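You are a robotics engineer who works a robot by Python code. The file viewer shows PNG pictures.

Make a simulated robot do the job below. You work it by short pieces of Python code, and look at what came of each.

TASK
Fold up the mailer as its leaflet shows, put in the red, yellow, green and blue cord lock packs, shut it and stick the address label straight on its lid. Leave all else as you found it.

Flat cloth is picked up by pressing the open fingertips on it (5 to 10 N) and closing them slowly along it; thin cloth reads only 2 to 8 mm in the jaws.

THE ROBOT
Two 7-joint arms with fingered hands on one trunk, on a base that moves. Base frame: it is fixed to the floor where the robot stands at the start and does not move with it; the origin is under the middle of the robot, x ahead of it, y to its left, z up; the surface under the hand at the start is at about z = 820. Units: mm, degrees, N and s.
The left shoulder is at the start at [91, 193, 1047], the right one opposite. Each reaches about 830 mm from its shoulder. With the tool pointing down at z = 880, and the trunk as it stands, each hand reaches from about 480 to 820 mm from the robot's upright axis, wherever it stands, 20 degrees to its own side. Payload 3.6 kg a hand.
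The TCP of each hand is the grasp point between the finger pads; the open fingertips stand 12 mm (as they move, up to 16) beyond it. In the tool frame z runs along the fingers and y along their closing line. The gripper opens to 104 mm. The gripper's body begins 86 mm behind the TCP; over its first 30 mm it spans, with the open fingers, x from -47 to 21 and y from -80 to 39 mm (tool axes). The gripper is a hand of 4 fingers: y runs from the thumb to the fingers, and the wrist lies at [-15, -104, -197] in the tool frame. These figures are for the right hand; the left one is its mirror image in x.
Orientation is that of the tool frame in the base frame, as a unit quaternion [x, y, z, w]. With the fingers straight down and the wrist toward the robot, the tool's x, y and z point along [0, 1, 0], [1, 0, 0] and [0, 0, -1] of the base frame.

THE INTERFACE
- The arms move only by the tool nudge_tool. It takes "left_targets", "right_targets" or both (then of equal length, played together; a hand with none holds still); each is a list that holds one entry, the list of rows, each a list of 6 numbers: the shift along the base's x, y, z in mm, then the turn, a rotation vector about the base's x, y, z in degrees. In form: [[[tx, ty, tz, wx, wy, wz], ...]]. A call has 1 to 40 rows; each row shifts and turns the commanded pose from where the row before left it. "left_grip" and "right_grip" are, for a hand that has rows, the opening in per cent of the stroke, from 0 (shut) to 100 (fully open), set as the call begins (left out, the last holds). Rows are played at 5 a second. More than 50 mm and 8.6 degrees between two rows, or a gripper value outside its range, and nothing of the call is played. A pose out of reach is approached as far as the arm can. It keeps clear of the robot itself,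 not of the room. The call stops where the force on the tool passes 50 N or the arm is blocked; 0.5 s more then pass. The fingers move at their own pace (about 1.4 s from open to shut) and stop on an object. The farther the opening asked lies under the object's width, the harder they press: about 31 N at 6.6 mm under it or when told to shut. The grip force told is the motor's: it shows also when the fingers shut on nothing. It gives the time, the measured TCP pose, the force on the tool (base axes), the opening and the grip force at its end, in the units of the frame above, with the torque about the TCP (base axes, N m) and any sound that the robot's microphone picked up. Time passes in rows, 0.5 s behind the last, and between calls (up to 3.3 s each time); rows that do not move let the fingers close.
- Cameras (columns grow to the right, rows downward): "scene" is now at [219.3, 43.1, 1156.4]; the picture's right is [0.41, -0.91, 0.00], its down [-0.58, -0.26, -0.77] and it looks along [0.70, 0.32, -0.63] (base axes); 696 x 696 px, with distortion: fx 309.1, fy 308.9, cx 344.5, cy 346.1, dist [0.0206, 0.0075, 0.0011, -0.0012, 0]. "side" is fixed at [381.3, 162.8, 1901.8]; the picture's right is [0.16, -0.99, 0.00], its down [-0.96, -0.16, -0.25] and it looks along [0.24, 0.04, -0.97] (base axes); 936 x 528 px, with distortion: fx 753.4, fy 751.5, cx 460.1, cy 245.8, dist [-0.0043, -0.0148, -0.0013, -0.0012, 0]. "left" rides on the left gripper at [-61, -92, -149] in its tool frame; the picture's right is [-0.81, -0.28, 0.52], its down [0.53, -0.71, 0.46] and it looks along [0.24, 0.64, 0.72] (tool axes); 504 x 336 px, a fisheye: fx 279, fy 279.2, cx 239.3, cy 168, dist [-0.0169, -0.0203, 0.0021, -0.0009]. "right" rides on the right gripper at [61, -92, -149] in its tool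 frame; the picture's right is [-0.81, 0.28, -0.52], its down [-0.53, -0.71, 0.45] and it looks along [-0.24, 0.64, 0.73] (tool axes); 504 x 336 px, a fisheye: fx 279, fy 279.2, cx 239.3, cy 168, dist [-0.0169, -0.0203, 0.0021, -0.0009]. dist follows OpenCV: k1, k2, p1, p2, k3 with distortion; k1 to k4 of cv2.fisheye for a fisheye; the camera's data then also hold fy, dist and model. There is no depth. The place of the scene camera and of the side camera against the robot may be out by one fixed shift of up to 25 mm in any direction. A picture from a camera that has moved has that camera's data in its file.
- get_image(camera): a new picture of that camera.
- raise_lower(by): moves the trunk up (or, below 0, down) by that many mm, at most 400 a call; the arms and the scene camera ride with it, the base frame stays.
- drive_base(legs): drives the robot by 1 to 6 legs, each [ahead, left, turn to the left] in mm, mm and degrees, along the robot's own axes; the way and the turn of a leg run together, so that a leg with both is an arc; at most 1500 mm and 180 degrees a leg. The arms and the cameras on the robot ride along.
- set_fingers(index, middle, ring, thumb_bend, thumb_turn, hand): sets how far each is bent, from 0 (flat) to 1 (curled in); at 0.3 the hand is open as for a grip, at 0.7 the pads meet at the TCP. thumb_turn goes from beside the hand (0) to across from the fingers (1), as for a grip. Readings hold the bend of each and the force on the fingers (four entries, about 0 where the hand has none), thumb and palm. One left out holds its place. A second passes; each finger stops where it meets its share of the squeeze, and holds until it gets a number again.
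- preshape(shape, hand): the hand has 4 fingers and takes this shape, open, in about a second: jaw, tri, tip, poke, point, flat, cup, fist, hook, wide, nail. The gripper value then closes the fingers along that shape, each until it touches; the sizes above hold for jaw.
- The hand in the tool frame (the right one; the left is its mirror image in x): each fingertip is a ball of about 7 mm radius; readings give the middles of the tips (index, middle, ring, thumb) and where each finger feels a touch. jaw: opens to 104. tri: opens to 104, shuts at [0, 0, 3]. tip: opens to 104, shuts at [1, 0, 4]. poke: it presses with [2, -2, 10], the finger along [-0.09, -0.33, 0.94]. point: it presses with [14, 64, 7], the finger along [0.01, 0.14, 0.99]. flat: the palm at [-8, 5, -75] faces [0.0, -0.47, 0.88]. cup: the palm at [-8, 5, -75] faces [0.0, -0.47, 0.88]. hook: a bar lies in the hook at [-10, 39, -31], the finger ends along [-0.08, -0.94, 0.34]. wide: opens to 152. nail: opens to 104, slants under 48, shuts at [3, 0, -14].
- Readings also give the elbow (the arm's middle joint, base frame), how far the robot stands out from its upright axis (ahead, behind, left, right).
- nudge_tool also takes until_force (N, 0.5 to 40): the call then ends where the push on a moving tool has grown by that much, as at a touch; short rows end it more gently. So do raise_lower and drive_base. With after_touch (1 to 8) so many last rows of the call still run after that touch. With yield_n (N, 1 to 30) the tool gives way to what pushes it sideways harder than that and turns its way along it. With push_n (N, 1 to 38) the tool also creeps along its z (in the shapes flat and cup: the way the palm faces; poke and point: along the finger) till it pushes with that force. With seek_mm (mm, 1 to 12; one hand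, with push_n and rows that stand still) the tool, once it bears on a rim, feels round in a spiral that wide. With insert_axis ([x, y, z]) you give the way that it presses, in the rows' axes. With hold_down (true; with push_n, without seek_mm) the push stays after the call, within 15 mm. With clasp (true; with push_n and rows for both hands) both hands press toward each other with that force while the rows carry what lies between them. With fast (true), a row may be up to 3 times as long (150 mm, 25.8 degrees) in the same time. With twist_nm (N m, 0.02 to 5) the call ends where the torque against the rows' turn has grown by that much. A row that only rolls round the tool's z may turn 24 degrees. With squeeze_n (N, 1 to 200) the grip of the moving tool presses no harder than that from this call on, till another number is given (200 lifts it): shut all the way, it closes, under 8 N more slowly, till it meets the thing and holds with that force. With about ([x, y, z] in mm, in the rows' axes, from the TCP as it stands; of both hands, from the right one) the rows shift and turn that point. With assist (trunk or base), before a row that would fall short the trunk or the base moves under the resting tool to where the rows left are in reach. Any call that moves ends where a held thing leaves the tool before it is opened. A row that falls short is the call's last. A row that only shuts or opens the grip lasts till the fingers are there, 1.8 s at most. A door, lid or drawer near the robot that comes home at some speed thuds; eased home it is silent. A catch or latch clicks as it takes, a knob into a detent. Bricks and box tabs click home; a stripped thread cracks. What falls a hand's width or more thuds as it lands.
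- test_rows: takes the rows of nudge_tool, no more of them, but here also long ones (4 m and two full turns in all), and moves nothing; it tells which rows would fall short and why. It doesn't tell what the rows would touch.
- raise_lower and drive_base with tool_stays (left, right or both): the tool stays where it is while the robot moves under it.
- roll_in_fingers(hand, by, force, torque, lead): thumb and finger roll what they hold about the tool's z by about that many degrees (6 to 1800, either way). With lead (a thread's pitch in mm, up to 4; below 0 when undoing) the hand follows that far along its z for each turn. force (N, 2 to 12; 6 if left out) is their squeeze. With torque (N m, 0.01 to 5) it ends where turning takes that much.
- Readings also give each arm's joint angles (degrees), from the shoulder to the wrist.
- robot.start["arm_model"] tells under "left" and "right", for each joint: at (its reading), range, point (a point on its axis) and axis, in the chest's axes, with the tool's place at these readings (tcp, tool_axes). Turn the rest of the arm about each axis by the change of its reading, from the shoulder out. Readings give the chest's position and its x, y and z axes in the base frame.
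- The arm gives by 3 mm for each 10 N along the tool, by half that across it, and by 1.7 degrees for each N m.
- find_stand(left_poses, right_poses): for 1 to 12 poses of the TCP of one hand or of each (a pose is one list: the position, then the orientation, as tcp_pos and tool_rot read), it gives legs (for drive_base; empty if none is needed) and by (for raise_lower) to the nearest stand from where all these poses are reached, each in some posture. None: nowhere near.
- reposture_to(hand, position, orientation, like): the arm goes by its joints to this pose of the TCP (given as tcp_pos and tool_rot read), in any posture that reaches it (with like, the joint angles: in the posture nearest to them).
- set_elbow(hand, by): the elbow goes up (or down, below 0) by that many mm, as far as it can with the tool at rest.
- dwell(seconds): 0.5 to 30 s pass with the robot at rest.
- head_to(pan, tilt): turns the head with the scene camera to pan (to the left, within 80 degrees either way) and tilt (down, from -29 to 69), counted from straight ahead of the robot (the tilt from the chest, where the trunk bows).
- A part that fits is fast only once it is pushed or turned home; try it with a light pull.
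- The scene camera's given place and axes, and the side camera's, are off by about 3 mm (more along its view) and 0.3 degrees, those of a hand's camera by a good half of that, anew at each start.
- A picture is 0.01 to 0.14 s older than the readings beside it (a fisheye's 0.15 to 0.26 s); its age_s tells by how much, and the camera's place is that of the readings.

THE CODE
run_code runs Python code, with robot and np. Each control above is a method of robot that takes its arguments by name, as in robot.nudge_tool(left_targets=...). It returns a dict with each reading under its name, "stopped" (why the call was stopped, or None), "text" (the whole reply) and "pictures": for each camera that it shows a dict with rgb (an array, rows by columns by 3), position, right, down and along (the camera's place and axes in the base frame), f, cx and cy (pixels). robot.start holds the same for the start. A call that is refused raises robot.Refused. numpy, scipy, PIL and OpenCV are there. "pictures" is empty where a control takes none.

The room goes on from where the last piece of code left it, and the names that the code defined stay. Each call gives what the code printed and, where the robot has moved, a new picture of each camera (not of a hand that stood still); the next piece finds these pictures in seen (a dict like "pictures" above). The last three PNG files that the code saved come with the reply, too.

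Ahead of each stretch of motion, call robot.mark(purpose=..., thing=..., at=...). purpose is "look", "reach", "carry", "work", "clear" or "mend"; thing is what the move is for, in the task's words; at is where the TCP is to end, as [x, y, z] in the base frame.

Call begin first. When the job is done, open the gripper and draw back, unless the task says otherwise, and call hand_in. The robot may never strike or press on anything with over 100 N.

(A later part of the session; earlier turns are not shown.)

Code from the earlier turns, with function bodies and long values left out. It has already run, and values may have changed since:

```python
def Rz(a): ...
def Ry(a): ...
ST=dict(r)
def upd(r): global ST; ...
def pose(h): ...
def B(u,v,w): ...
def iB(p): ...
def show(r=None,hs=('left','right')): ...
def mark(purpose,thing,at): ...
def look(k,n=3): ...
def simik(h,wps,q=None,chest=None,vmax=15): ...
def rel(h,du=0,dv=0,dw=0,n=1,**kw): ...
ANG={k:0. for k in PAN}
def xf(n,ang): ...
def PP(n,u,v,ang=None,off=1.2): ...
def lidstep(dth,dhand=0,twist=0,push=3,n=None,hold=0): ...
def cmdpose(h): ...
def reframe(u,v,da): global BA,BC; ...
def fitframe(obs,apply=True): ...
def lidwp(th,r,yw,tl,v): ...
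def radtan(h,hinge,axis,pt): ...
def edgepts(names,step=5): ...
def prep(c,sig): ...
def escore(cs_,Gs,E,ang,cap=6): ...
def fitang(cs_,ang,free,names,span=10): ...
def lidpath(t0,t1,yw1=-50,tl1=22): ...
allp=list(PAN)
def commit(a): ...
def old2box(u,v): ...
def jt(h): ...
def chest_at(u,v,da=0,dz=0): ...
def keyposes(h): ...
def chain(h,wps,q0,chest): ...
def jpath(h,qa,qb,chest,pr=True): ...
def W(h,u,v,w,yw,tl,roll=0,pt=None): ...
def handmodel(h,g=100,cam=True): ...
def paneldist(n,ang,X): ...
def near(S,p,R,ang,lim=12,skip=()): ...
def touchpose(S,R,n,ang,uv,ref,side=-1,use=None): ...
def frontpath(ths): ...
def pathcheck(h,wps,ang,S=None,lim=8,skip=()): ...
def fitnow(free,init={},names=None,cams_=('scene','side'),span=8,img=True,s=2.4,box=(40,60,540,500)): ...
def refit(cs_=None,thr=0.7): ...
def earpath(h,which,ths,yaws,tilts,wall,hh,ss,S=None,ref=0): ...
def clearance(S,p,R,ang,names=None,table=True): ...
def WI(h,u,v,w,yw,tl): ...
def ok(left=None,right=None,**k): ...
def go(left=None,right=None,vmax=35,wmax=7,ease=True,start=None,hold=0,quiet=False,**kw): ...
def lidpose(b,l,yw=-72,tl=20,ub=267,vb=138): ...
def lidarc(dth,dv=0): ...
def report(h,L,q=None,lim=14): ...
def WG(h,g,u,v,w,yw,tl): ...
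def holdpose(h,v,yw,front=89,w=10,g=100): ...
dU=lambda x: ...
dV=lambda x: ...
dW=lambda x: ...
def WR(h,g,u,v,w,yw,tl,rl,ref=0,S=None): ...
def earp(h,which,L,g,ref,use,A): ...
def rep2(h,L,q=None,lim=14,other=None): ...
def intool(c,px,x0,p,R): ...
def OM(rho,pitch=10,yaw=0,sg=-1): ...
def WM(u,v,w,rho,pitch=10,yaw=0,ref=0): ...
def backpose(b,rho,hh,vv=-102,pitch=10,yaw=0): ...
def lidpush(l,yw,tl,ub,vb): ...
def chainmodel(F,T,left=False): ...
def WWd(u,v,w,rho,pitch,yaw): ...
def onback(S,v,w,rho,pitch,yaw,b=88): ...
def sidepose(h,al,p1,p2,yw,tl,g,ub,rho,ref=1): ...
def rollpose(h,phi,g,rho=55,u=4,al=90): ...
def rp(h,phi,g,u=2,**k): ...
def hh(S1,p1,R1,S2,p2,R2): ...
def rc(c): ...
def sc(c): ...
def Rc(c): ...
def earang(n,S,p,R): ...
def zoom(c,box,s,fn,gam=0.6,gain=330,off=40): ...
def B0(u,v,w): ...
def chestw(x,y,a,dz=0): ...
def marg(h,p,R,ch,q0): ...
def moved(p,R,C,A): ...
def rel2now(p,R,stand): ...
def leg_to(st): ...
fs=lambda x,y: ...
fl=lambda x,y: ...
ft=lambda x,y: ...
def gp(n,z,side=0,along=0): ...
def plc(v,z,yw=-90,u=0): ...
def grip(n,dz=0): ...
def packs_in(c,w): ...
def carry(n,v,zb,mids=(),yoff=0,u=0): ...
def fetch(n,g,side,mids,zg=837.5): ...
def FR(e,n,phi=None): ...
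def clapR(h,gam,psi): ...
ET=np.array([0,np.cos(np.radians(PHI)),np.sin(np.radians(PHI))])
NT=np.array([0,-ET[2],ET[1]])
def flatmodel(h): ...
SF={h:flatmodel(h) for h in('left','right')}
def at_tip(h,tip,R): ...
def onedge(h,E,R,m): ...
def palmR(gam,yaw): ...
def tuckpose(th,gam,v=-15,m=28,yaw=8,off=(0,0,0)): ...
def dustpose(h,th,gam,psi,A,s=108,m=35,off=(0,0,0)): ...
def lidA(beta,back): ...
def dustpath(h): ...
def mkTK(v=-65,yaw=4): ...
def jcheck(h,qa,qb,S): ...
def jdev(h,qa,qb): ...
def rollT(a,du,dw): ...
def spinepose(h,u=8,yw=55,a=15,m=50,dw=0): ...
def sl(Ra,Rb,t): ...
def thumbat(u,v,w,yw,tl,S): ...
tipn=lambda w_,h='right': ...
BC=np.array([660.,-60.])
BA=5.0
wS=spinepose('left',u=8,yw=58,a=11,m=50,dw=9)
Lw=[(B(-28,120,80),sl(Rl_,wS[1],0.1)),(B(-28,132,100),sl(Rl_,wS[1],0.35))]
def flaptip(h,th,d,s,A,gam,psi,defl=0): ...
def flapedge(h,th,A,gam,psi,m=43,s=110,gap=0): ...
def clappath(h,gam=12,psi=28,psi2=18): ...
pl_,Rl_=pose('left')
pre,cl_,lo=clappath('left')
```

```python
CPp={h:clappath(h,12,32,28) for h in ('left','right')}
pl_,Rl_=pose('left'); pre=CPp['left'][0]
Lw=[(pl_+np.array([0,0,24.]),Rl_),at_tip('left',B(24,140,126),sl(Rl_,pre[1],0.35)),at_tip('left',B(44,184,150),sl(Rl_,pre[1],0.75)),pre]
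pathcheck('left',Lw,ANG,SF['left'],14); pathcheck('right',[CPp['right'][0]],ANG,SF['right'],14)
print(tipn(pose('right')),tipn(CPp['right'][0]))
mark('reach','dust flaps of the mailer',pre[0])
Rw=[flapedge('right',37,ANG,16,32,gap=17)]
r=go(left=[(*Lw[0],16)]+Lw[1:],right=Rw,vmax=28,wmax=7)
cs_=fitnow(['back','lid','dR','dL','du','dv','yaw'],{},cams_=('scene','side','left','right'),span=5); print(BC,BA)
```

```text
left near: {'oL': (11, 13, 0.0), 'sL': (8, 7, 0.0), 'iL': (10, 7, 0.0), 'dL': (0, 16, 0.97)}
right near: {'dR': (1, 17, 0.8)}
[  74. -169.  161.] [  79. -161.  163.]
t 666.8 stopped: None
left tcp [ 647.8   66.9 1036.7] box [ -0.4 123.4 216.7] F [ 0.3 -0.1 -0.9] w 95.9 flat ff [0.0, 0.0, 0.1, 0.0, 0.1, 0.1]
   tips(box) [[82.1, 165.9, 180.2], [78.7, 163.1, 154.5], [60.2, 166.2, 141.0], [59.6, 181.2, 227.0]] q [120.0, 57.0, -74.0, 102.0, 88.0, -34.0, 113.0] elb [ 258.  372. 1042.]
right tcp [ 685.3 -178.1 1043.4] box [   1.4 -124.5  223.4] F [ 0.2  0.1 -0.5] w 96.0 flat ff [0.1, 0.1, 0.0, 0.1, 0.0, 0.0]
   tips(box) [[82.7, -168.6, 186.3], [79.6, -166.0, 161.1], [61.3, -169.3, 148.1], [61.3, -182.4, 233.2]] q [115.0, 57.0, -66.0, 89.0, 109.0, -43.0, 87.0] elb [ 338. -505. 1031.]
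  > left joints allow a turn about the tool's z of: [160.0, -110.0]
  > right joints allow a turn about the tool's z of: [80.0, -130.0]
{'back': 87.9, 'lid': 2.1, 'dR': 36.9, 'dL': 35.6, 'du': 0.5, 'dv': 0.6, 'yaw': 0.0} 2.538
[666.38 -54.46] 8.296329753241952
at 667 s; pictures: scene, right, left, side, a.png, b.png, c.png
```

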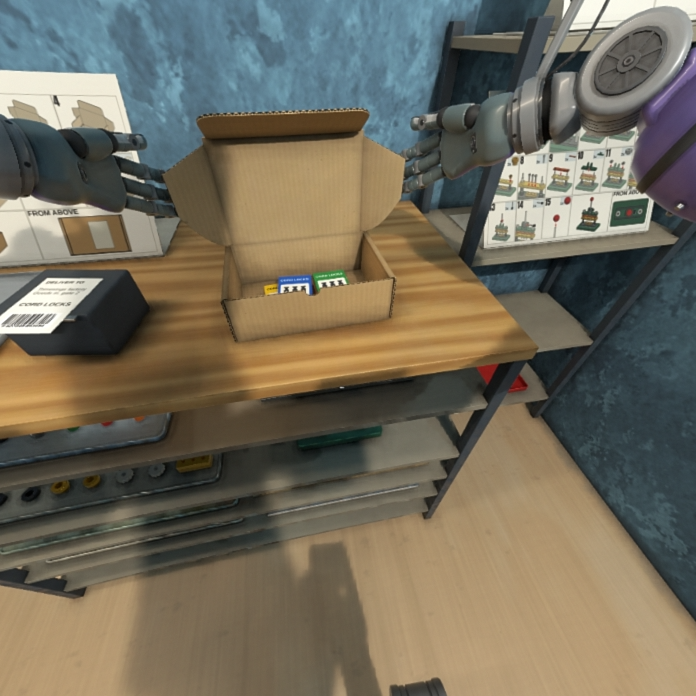

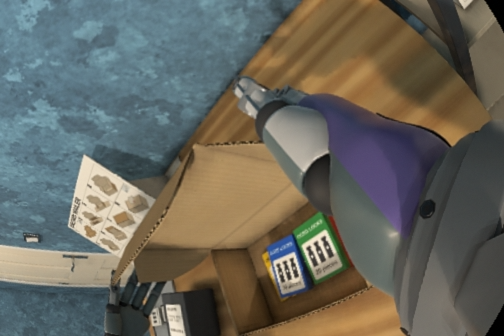

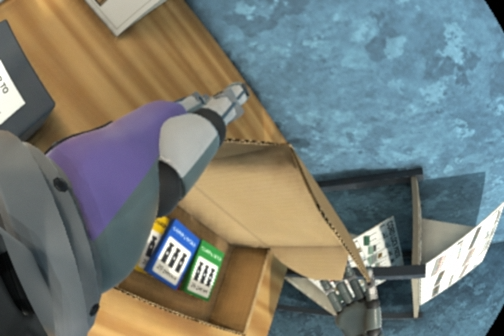

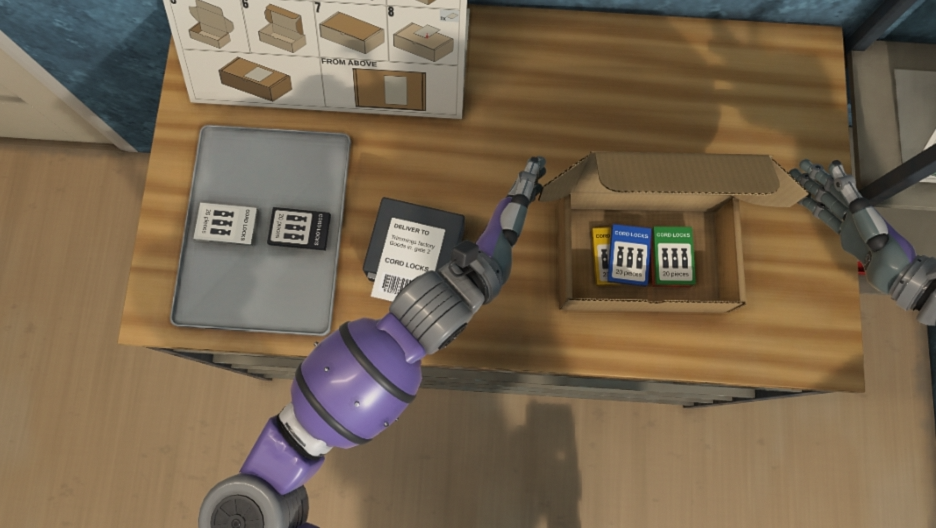

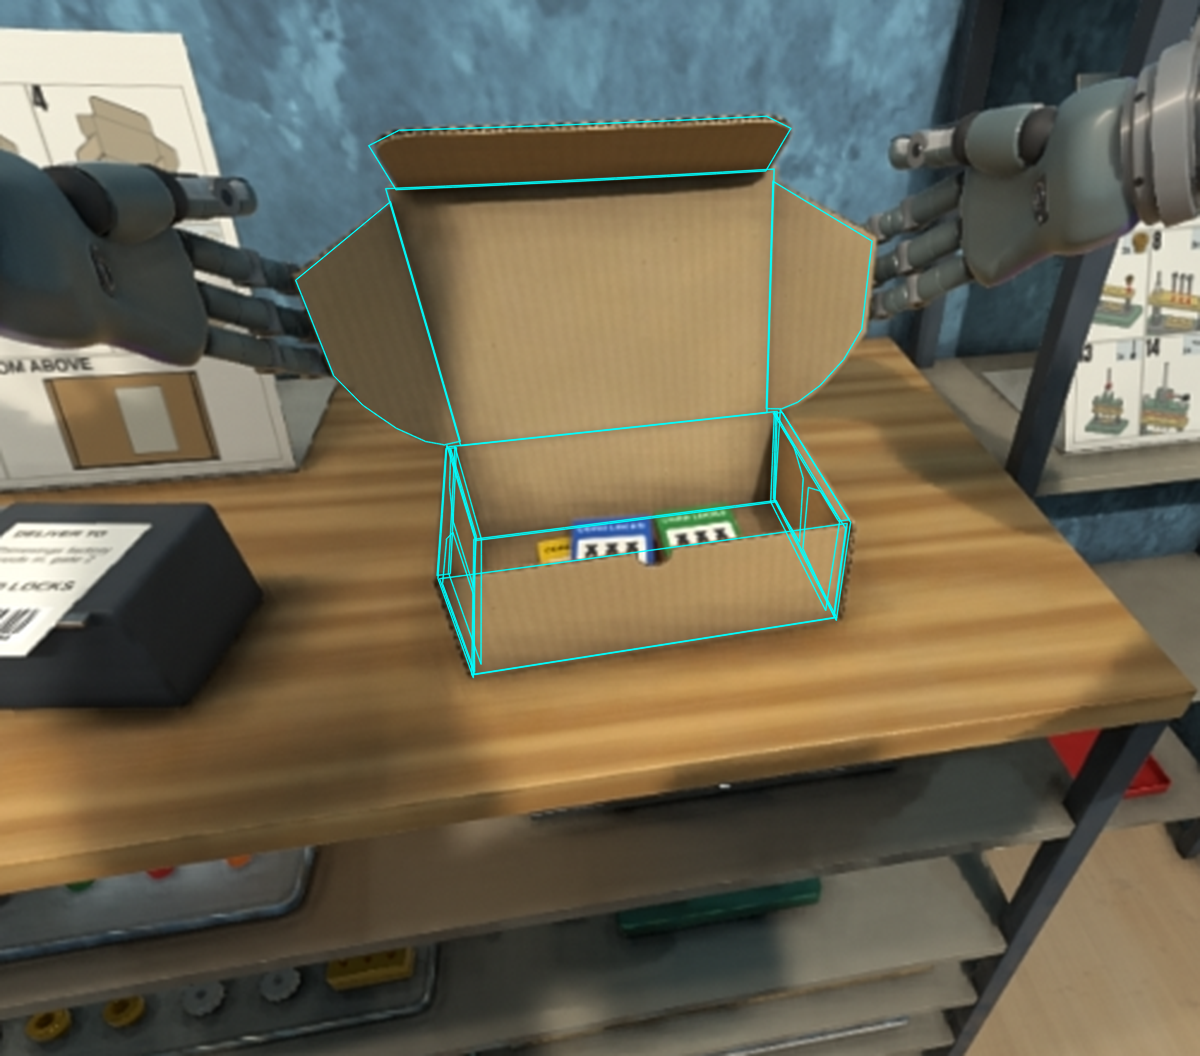

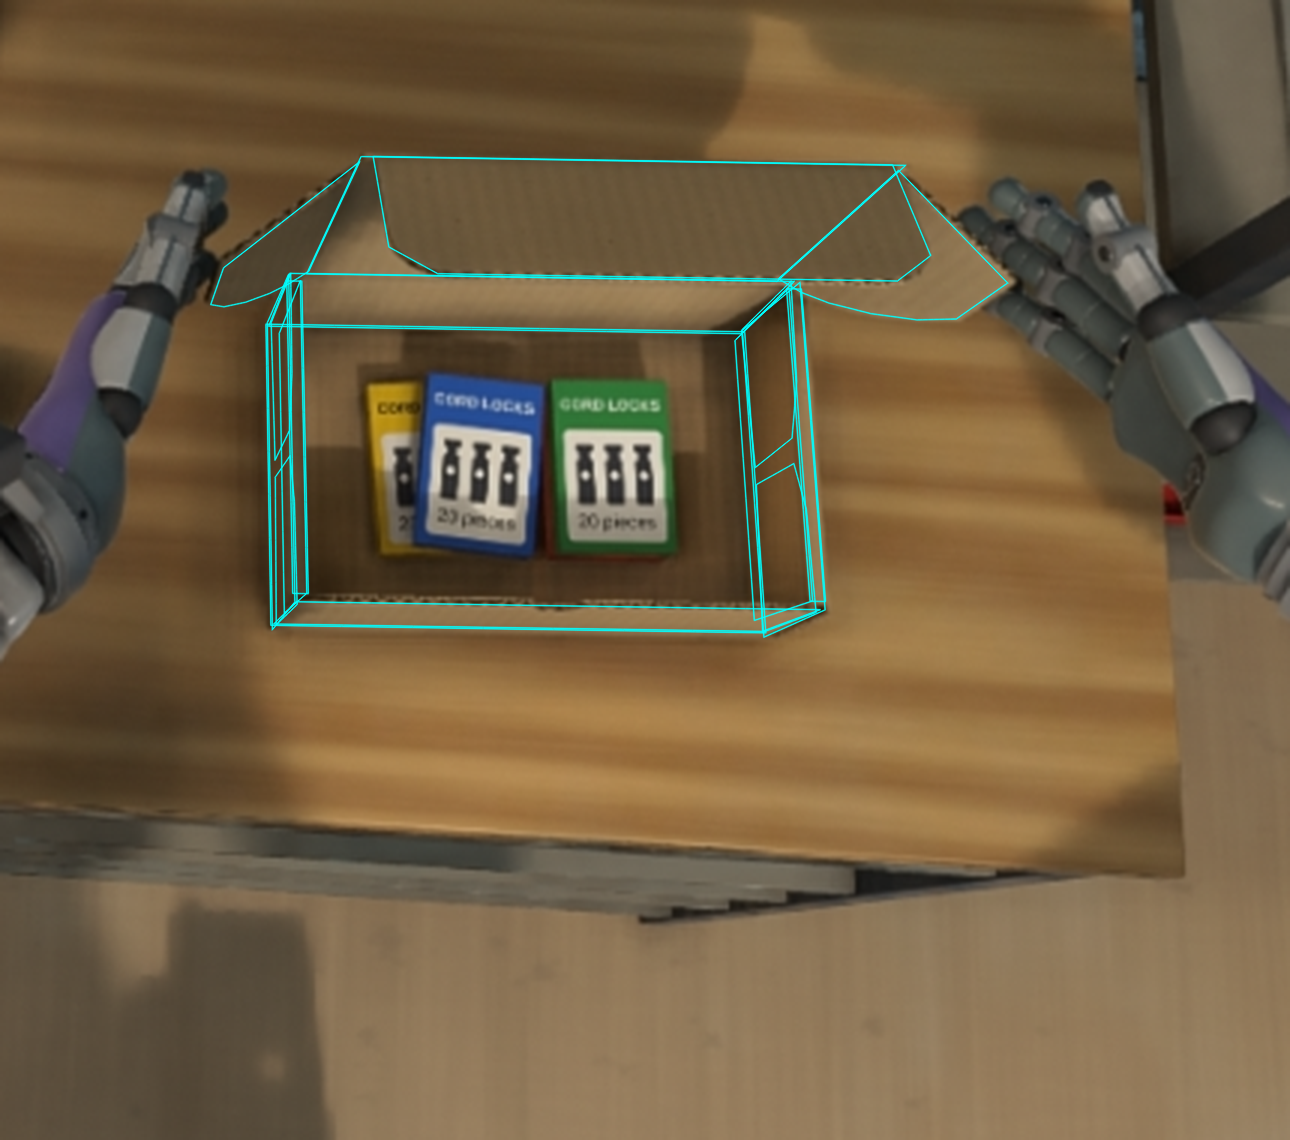

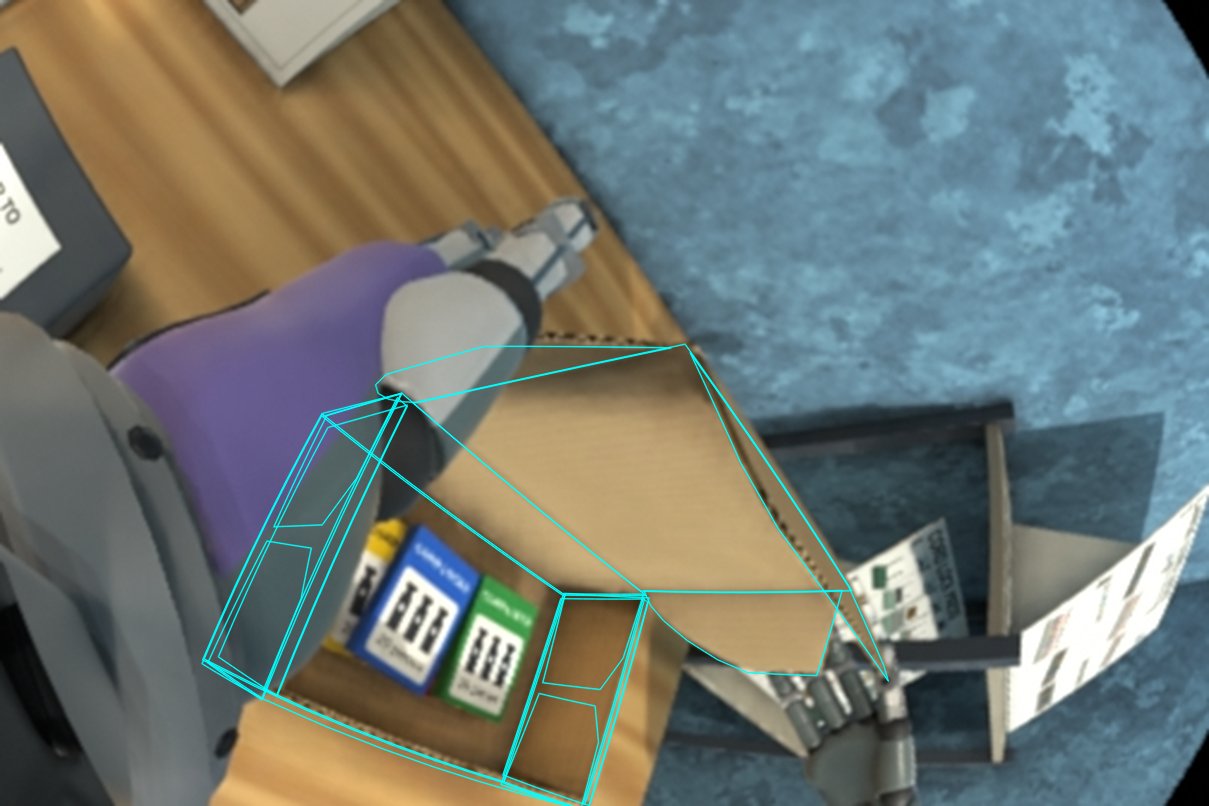

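```python
CPp={h:clappath(h,12,32,28) for h in ('left','right')}
print([tipn(w_,'left').tolist() for w_ in CPp['left'][1]])
mark('work','dust flaps of the mailer',CPp['left'][1][-1][0])
r=go(left=CPp['left'][1],right=CPp['right'][1],vmax=7,wmax=2.5)
cs_=fitnow(['back','lid','dR','dL','du','dv','yaw'],dict(dL=95,dR=95),cams_=('scene','side','left','right'),span=10); print(BC,BA)
```

```text
[[76.0, 151.0, 164.0], [64.0, 140.0, 164.0], [61.0, 124.0, 169.0], [57.0, 117.0, 170.0], [55.0, 111.0, 170.0]]
t 669.9 stopped: None
left tcp [ 638.1    6.1 1051. ] box [-19.2  64.  231. ] F [-0.   4.7 -1. ] w 0.2 flat ff [0.7, 2.0, 1.7, 0.0, 0.0, 0.0]
   tips(box) [[59.7, 117.7, 196.2], [56.1, 117.4, 170.2], [36.4, 116.4, 157.5], [35.3, 126.4, 244.3]] q [124.0, 51.0, -75.0, 110.0, 64.0, -44.0, 142.0] elb [ 287.  352. 1056.]
right tcp [ 655.9 -120.9 1049.6] box [-20.  -64.2 229.6] F [-0.2 -5.3 -1.3] w 96.0 flat ff [0.2, 1.7, 2.5, 0.0, 0.0, 0.1]
   tips(box) [[57.7, -116.6, 195.5], [54.2, -117.5, 169.0], [35.3, -118.3, 157.1], [35.2, -126.0, 243.0]] q [122.0, 56.0, -74.0, 103.0, 86.0, -39.0, 116.0] elb [ 340. -501. 1052.]
  > left_touch: [[-12.3, 95.0, -21.2], [10.7, 105.2, -16.4], [33.3, 97.1, -18.7], -]
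  > right_touch: [-, [-12.0, 104.8, -16.5], [-32.4, 96.5, -19.7], -]
  > left joints allow a turn about the tool's z of: [360.0, -120.0]
  > right joints allow a turn about the tool's z of: [120.0, -170.0]
{'back': 88.6, 'lid': 0.3, 'dR': 93.7, 'dL': 90.6, 'du': -7.4, 'dv': 3.1, 'yaw': -1.2} 2.4
[658.59 -52.46] 7.114221343777021
at 671 s; pictures: scene, right, left, side, a.png, b.png, c.png
```

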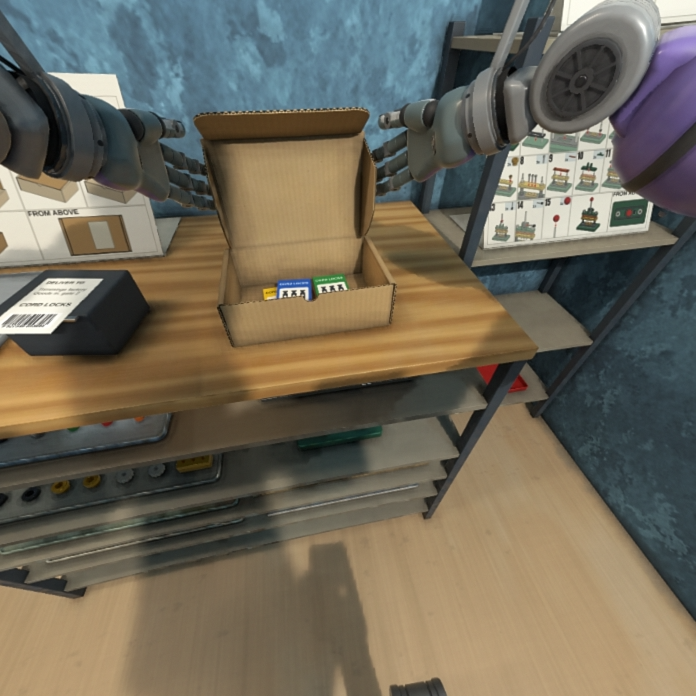

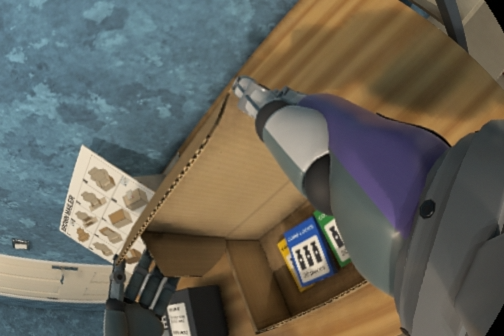

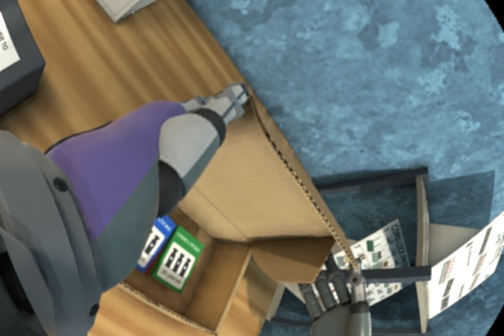

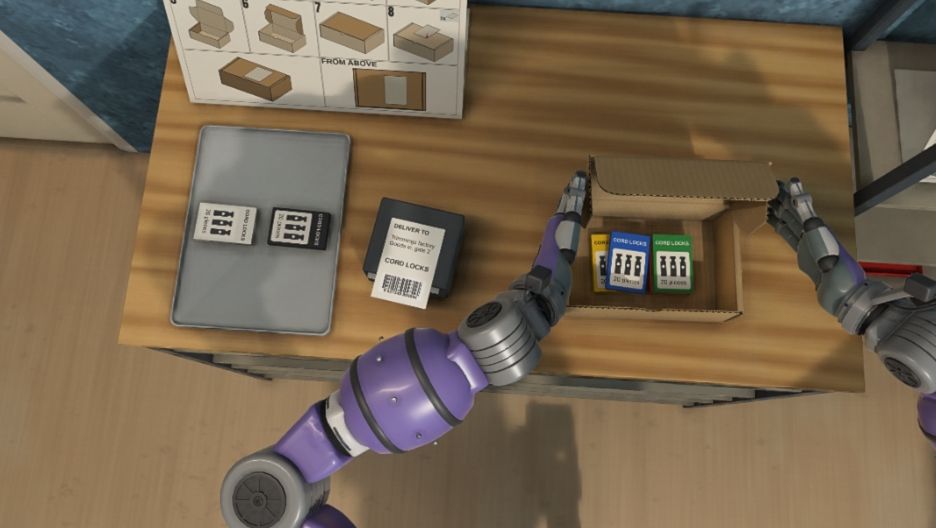

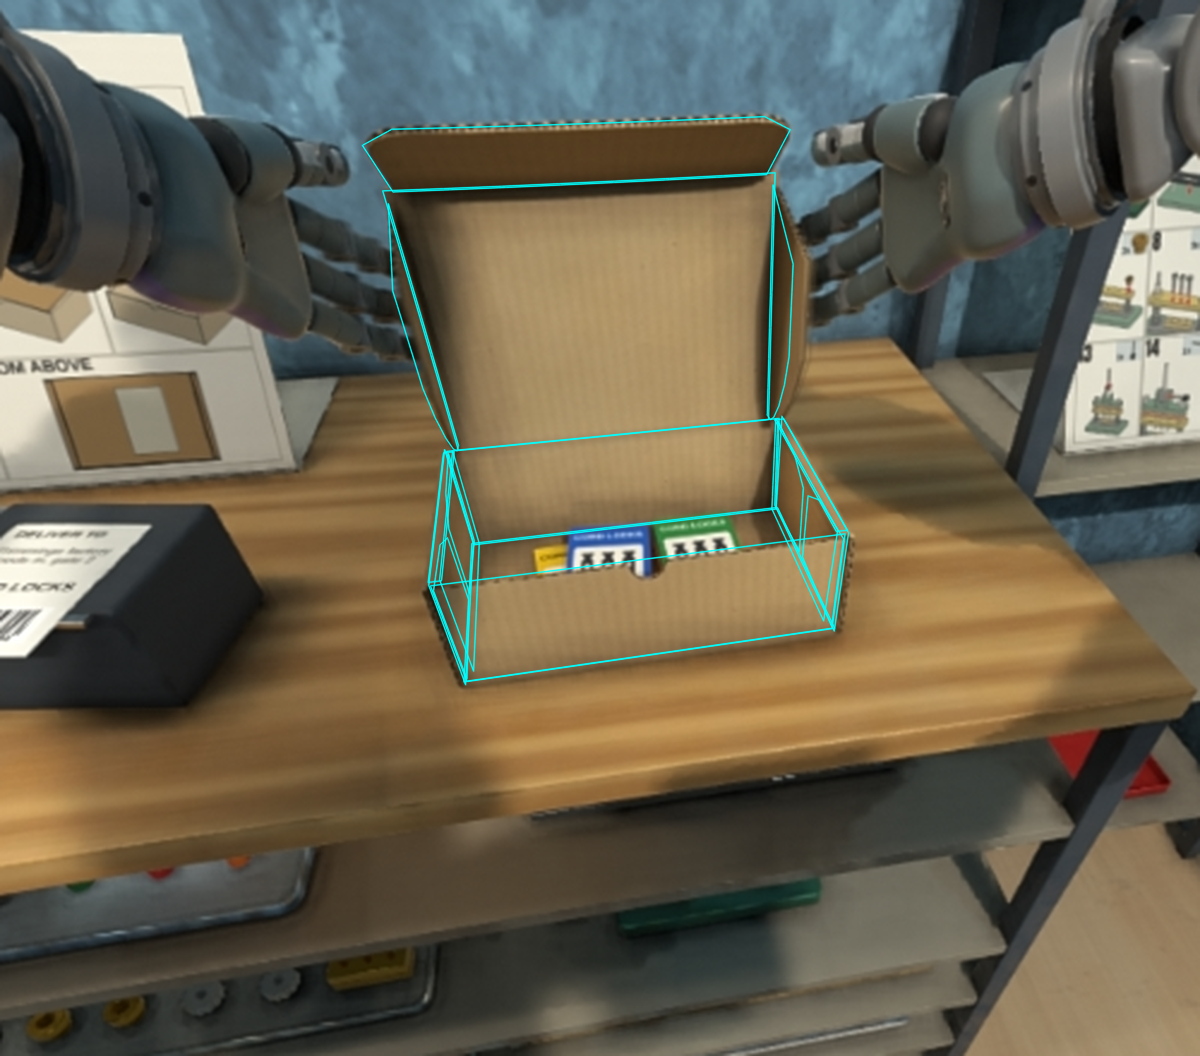

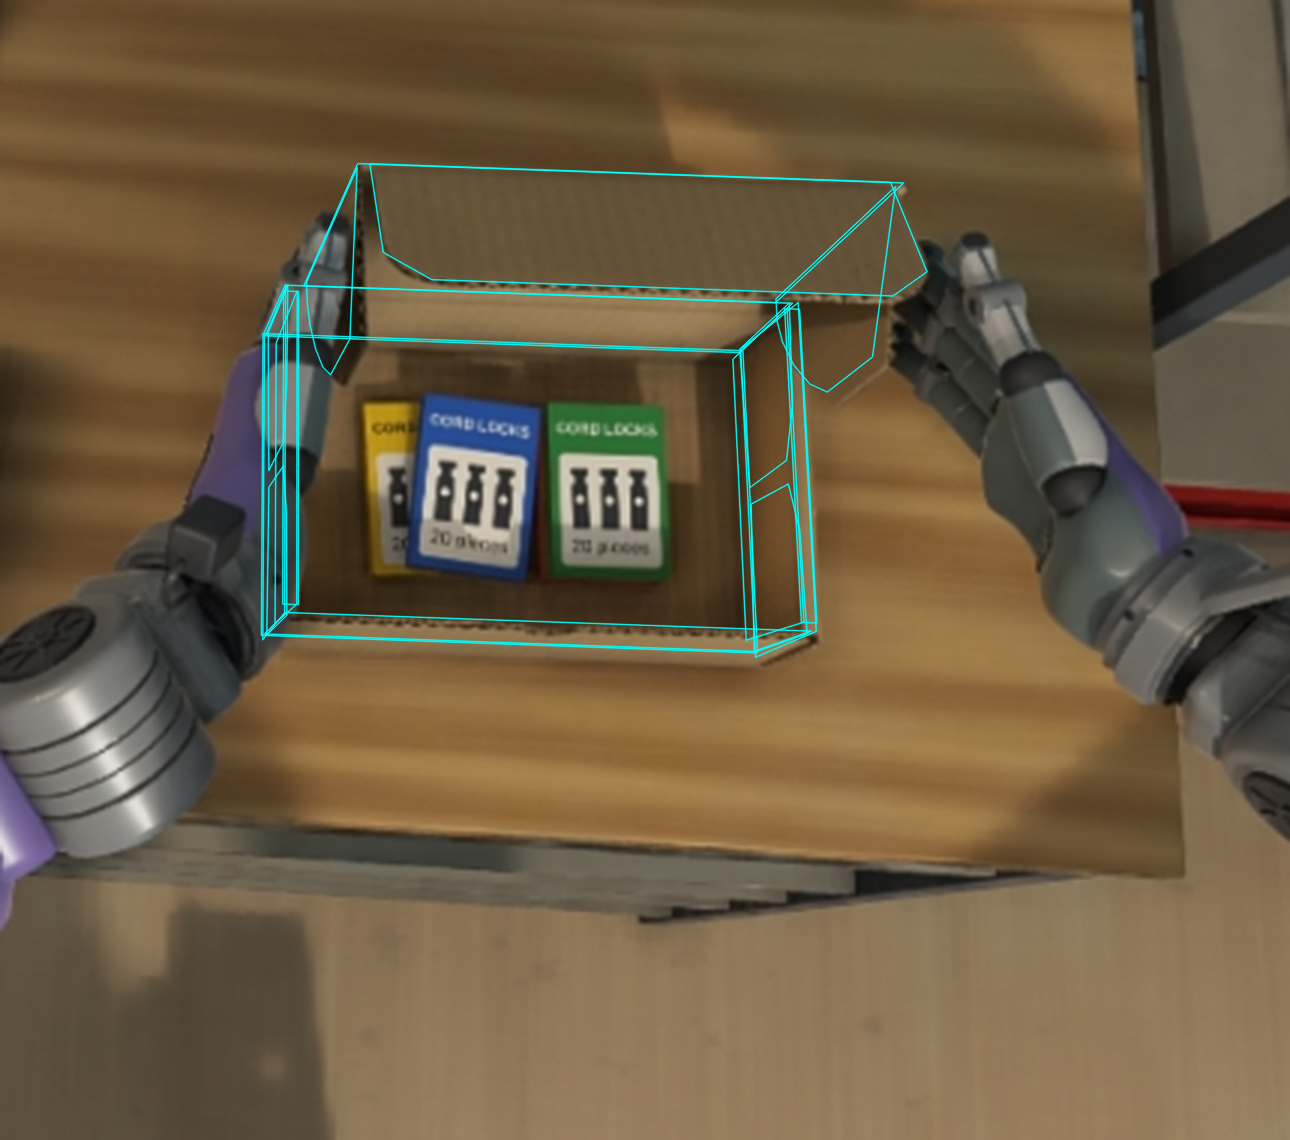

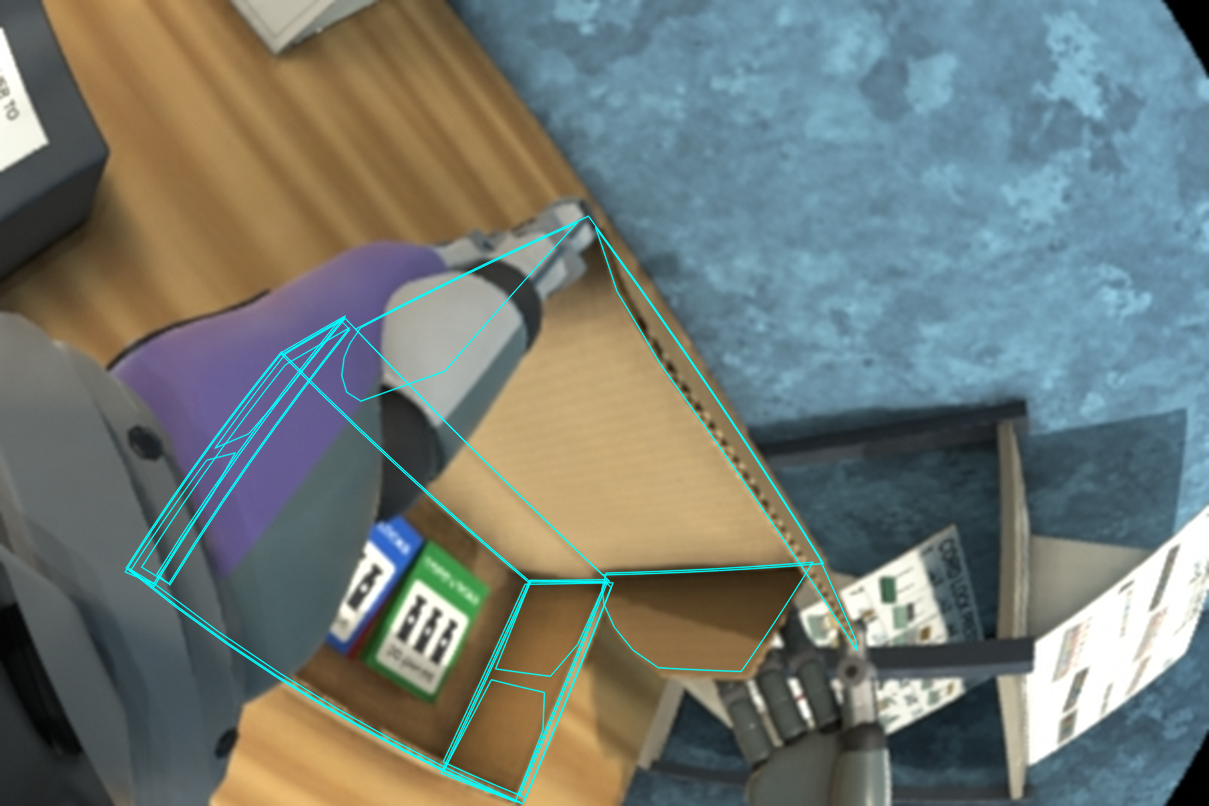

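```python
def relrows(hd,n):
    return {h+'_targets':[[[*map(float,Rz(BA)@np.array(d,float)/n),0,0,0]]*n] for h,d in hd.items()}
def tipsB(h):
    p,R=pose(h); return iB(p+np.array(ST[h+'_fingertips'])@R.T)
mark('work','dust flaps of the mailer',pose('right')[0]+Rz(BA)@np.array([-3,7,0]))
r=upd(robot.nudge_tool(**relrows(dict(left=(-1,-2.5,-1),right=(-3,7,-1)),3))); show(r)
ANG.update(dL=98,dR=96)
cs_=fitnow(['back','lid','du','dv','yaw','front'],{},names=[n for n in allp if n not in('dL','dR')],cams_=('scene','side','left','right'),span=5); print(BC,BA)
for h in ('left','right'): print(h,tipsB(h).round(1).tolist())
```

```text
t 671.7 stopped: None
left tcp [ 639.1    4.8 1049.8] box [-12.3  59.2 229.8] F [-0.   5.6 -0.2] w 96.1 flat ff [1.5, 4.1, 0.0, 0.1, 0.0, 0.1]
   tips(box) [[63.3, 113.5, 195.9], [62.2, 113.3, 170.6], [42.0, 111.7, 156.9], [40.7, 122.9, 243.2]] q [124.0, 50.0, -75.0, 110.0, 64.0, -45.0, 143.0] elb [ 290.  350. 1055.]
right tcp [ 651.8 -116.  1048.8] box [-14.6 -62.2 228.8] F [-0.4 -5.7 -0.6] w 0.0 flat ff [0.7, 3.8, 1.1, 0.0, 0.1, 0.0]
   tips(box) [[64.6, -115.5, 194.3], [62.1, -113.9, 168.3], [40.4, -109.2, 157.4], [41.4, -123.2, 242.3]] q [123.0, 56.0, -74.0, 104.0, 84.0, -40.0, 118.0] elb [ 345. -496. 1053.]
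  > left_touch: [[-11.8, 94.8, -20.5], [9.8, 105.9, -16.0], -, -]
  > right_touch: [[12.5, 97.3, -19.8], [-10.0, 107.3, -16.3], [-30.3, 93.8, -15.3], -]
  > left joints allow a turn about the tool's z of: [360.0, -120.0]
  > right joints allow a turn about the tool's z of: [120.0, -180.0]
{'back': 89.4, 'lid': -0.3, 'du': 1.7, 'dv': 1.4, 'yaw': 0.1, 'front': 85.5} 2.372
[660.11 -50.84] 7.212885663009015
left [[61.8, 112.0, 195.9], [60.7, 111.8, 170.6], [40.5, 110.2, 156.9], [39.2, 121.4, 243.2]]
right [[62.7, -117.1, 194.3], [60.2, -115.4, 168.3], [38.5, -110.7, 157.4], [39.4, -124.7, 242.3]]
at 672 s; pictures: scene, right, side, a.png, b.png, c.png
```

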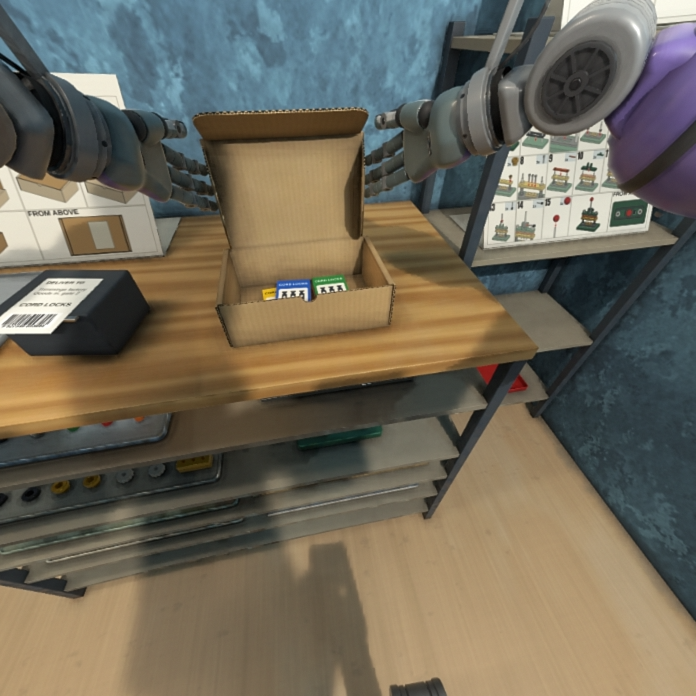

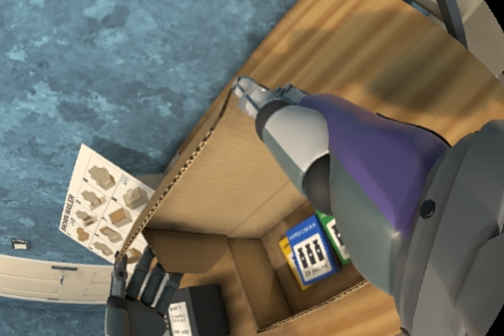

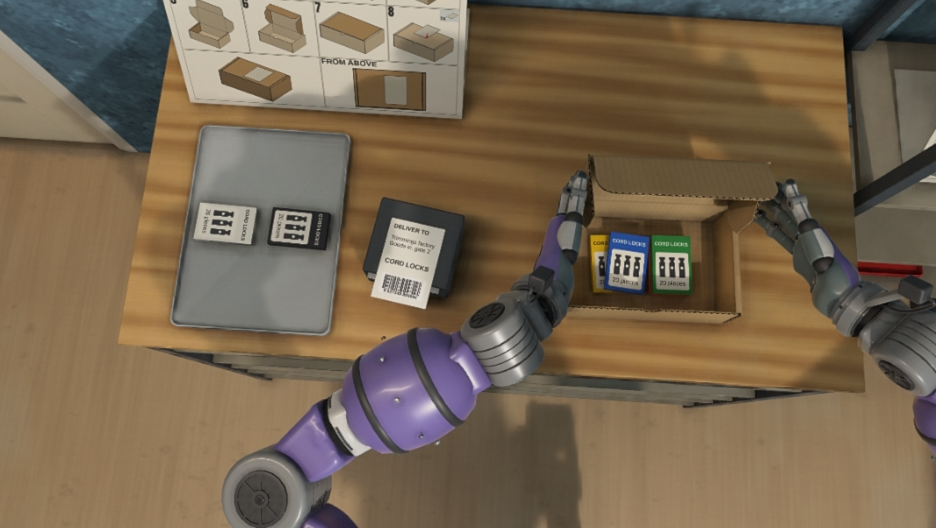

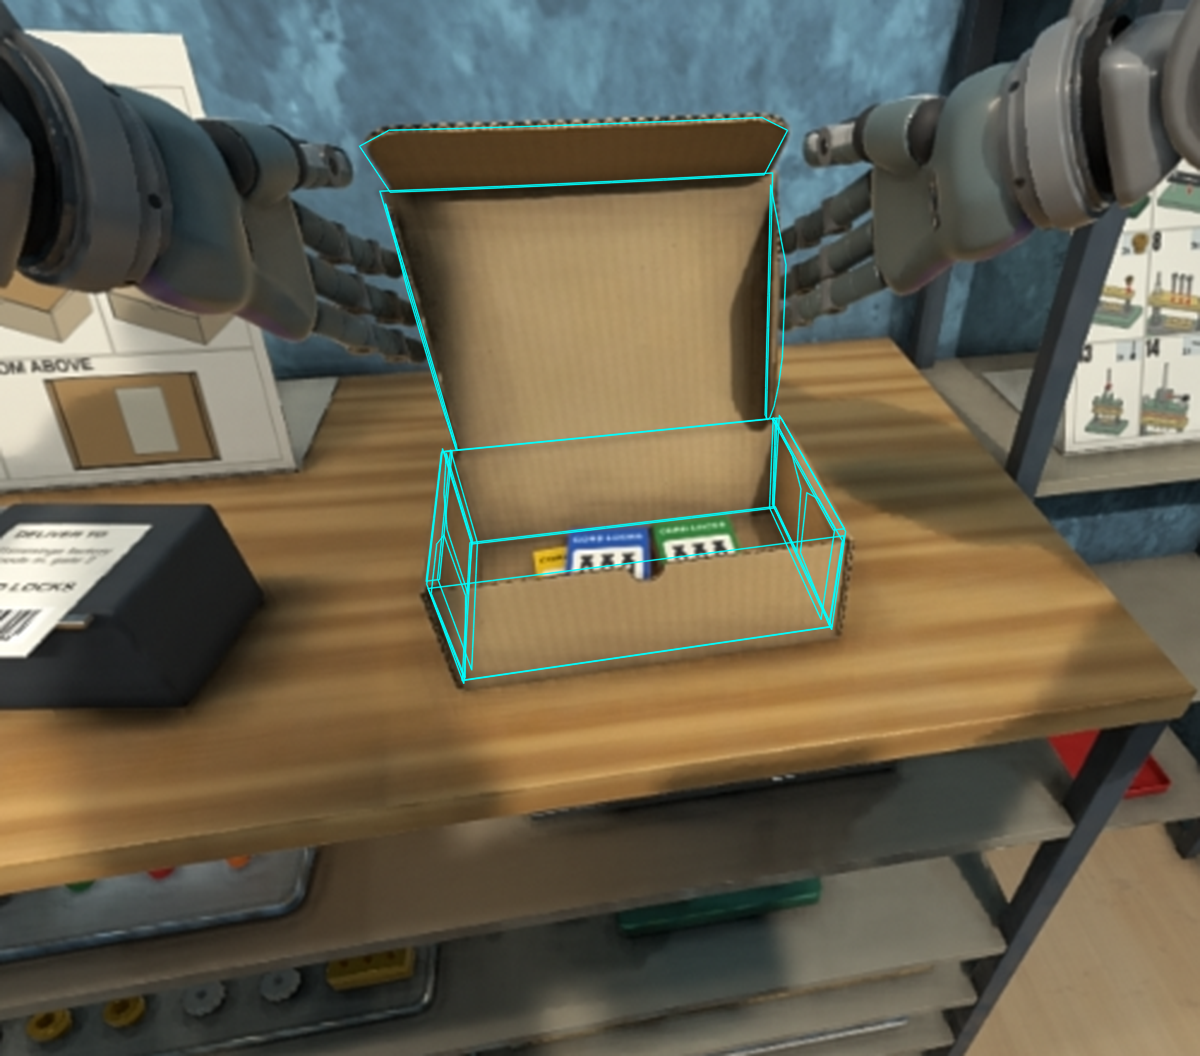

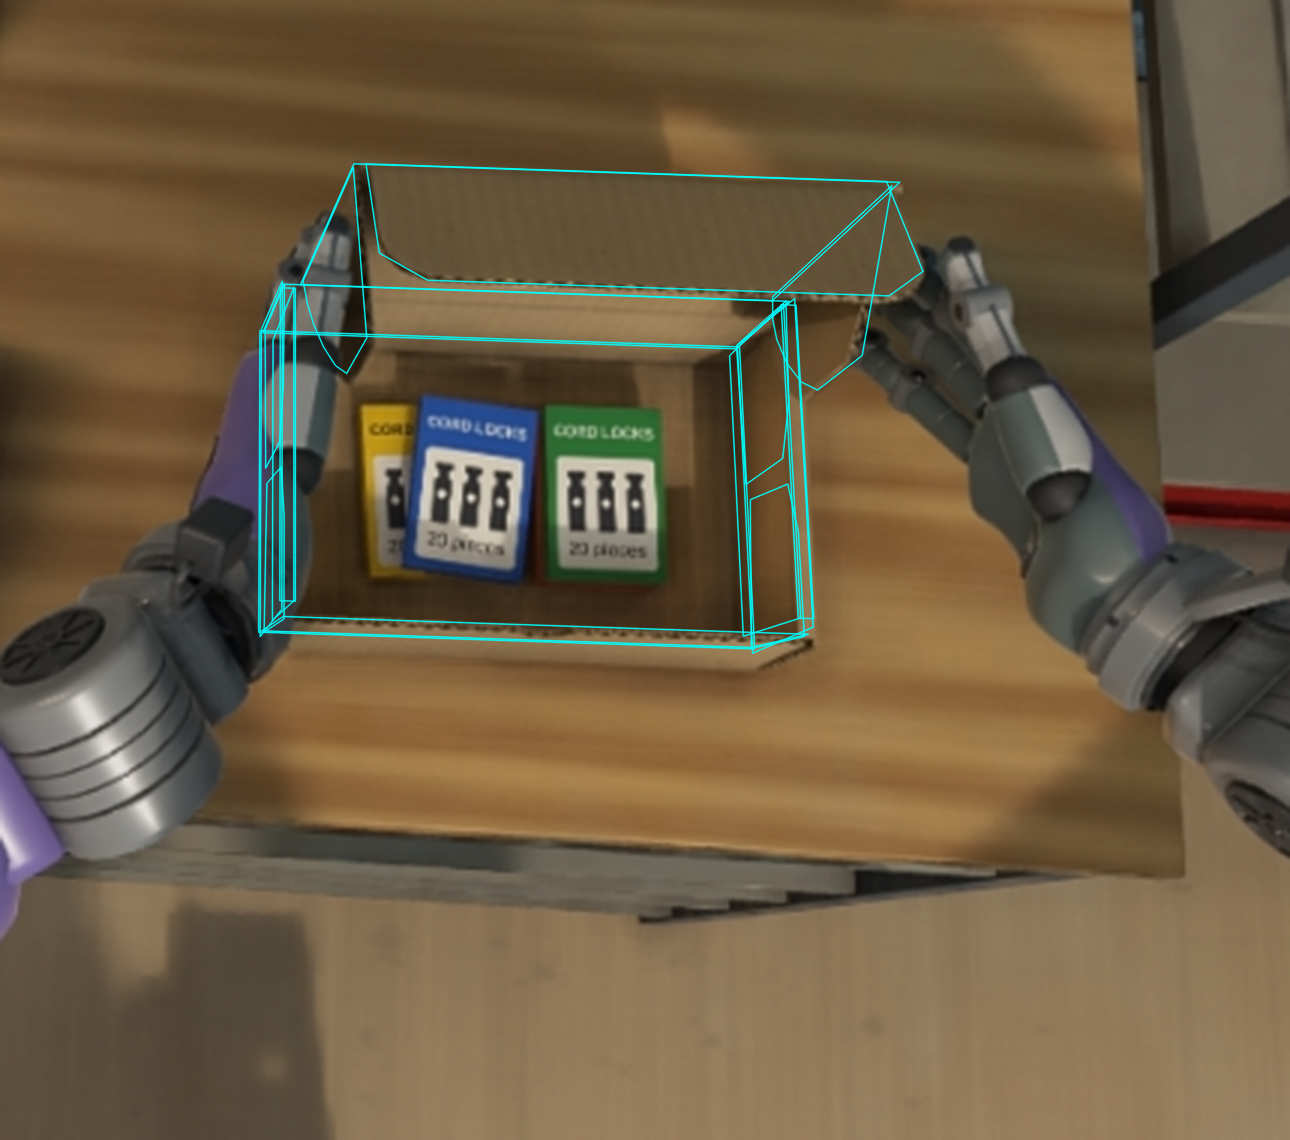

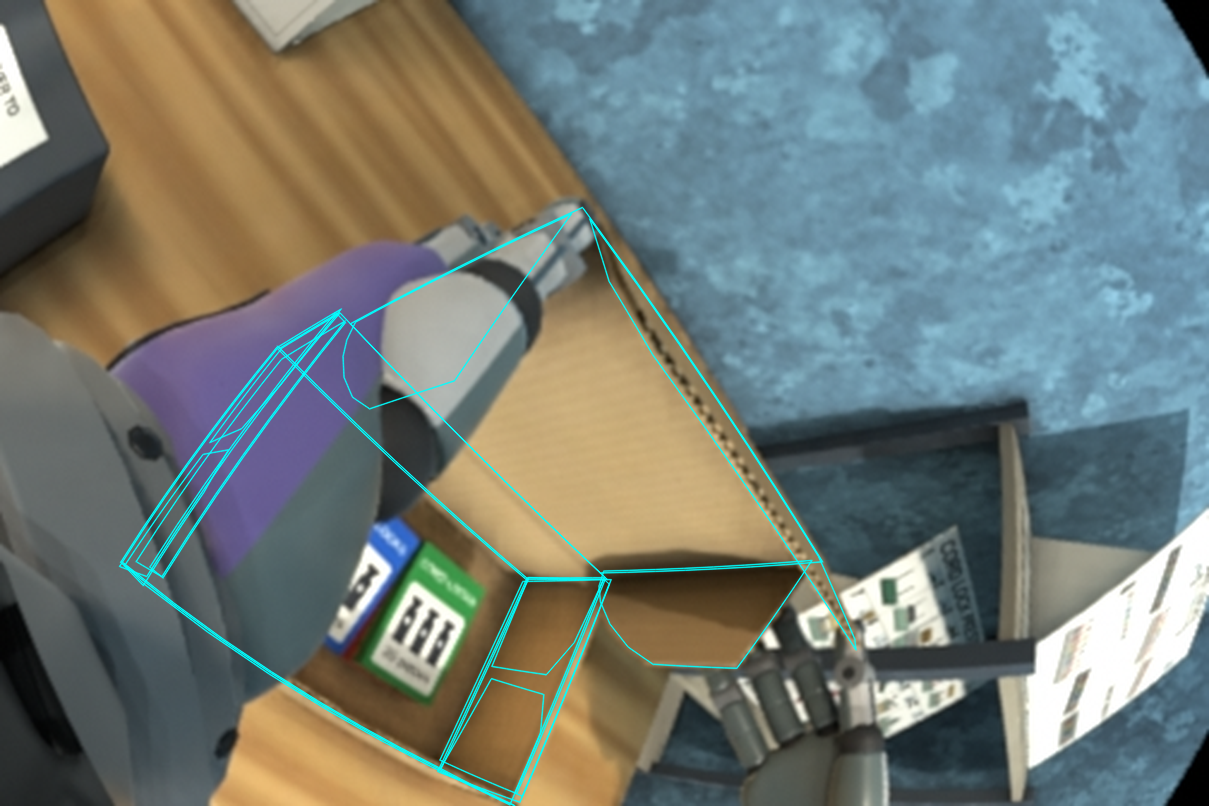

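```python
reframe(-7,-1.5,0); ANG.update(back=86,lid=1,front=88,dL=99,dR=100)
T0={h:tipsB(h)[1].copy() for h in ('left','right')}; C0={h:cmdpose(h) for h in ('left','right')}
print(T0)
def lowpose(h,be,s,d,dpsi=0,hu=76.5,dv=0):
    b=np.radians(be); tu=hu-s*np.cos(b)-d*np.sin(b); tw_=75+s*np.sin(b)-d*np.cos(b)
    p,R=C0[h]; piv=B(*T0[h]); Q=Rz(BA)@Ry(dpsi)@Rz(BA).T; sg=1 if h=='left' else -1
    return B(tu,T0[h][1]+sg*dv,tw_)+Q@(p-piv),Q@R
LW={h:[lowpose(h,87,91,18,-1,78),lowpose(h,80,88,19,-3,77.5),lowpose(h,72,86,20,-5,77)] for h in C0}
print([tipn(w_,'left').tolist() for w_ in LW['left']])
mark('work','lid of the mailer',LW['left'][-1][0])
r=go(left=LW['left'],right=LW['right'],vmax=6,wmax=2)
cs_=fitnow(['back','lid','du','dv','yaw','tuck'],dict(back=89,lid=15),names=[n for n in allp if n not in('dL','dR')],cams_=('scene','side','left','right'),span=8); print(BC,BA)
for h in ('left','right'): print(h,tipsB(h).round(1).tolist())
```

```text
{'left': array([ 67.66, 113.29, 170.63]), 'right': array([  67.22, -113.93,  168.26])}
[[55.0, 108.0, 164.0], [44.0, 108.0, 157.0], [32.0, 108.0, 149.0]]
t 674.4 stopped: None
left tcp [ 596.5   -4.1 1023.4] box [-50.2  55.9 203.4] F [-0.5  1.3  0.5] w 96.1 flat ff [0.0, 1.5, 0.0, 0.1, 0.1, 0.0]
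   tips(box) [[28.9, 108.7, 176.0], [28.9, 105.7, 151.0], [11.1, 108.3, 133.8], [2.3, 118.9, 221.0]] q [118.0, 55.0, -75.0, 122.0, 47.0, -43.0, 154.0] elb [ 265.  366. 1032.]
right tcp [ 611.2 -117.8 1025.1] box [-49.9 -58.8 205.1] F [-0.1 -1.5  1.3] w 0.0 flat ff [0.9, 1.8, 0.1, 0.0, 0.1, 0.0]
   tips(box) [[31.0, -106.6, 178.3], [30.6, -105.7, 151.7], [12.6, -110.5, 137.9], [5.1, -119.3, 223.5]] q [117.0, 63.0, -74.0, 117.0, 70.0, -34.0, 128.0] elb [ 314. -522. 1037.]
  > left_touch: [-, [8.9, 105.1, -12.7], -, -]
  > right_touch: [[12.5, 93.3, -15.5], [-11.3, 104.3, -12.2], -, -]
  > left joints allow a turn about the tool's z of: [360.0, -130.0]
  > right joints allow a turn about the tool's z of: [130.0, -360.0]
{'back': 84.6, 'lid': 13.4, 'du': -2.9, 'dv': 8.4, 'yaw': -2.4, 'tuck': 61.4} 2.37
[649.38 -45.27] 4.780719881952711
left [[27.5, 101.6, 176.0], [27.7, 98.6, 151.0], [9.8, 100.4, 133.8], [0.5, 110.6, 221.0]]
right [[38.8, -113.4, 178.3], [38.4, -112.6, 151.7], [20.6, -118.1, 137.9], [13.5, -127.2, 223.5]]
at 675 s; pictures: scene, right, left, side, a.png, b.png, c.png
```

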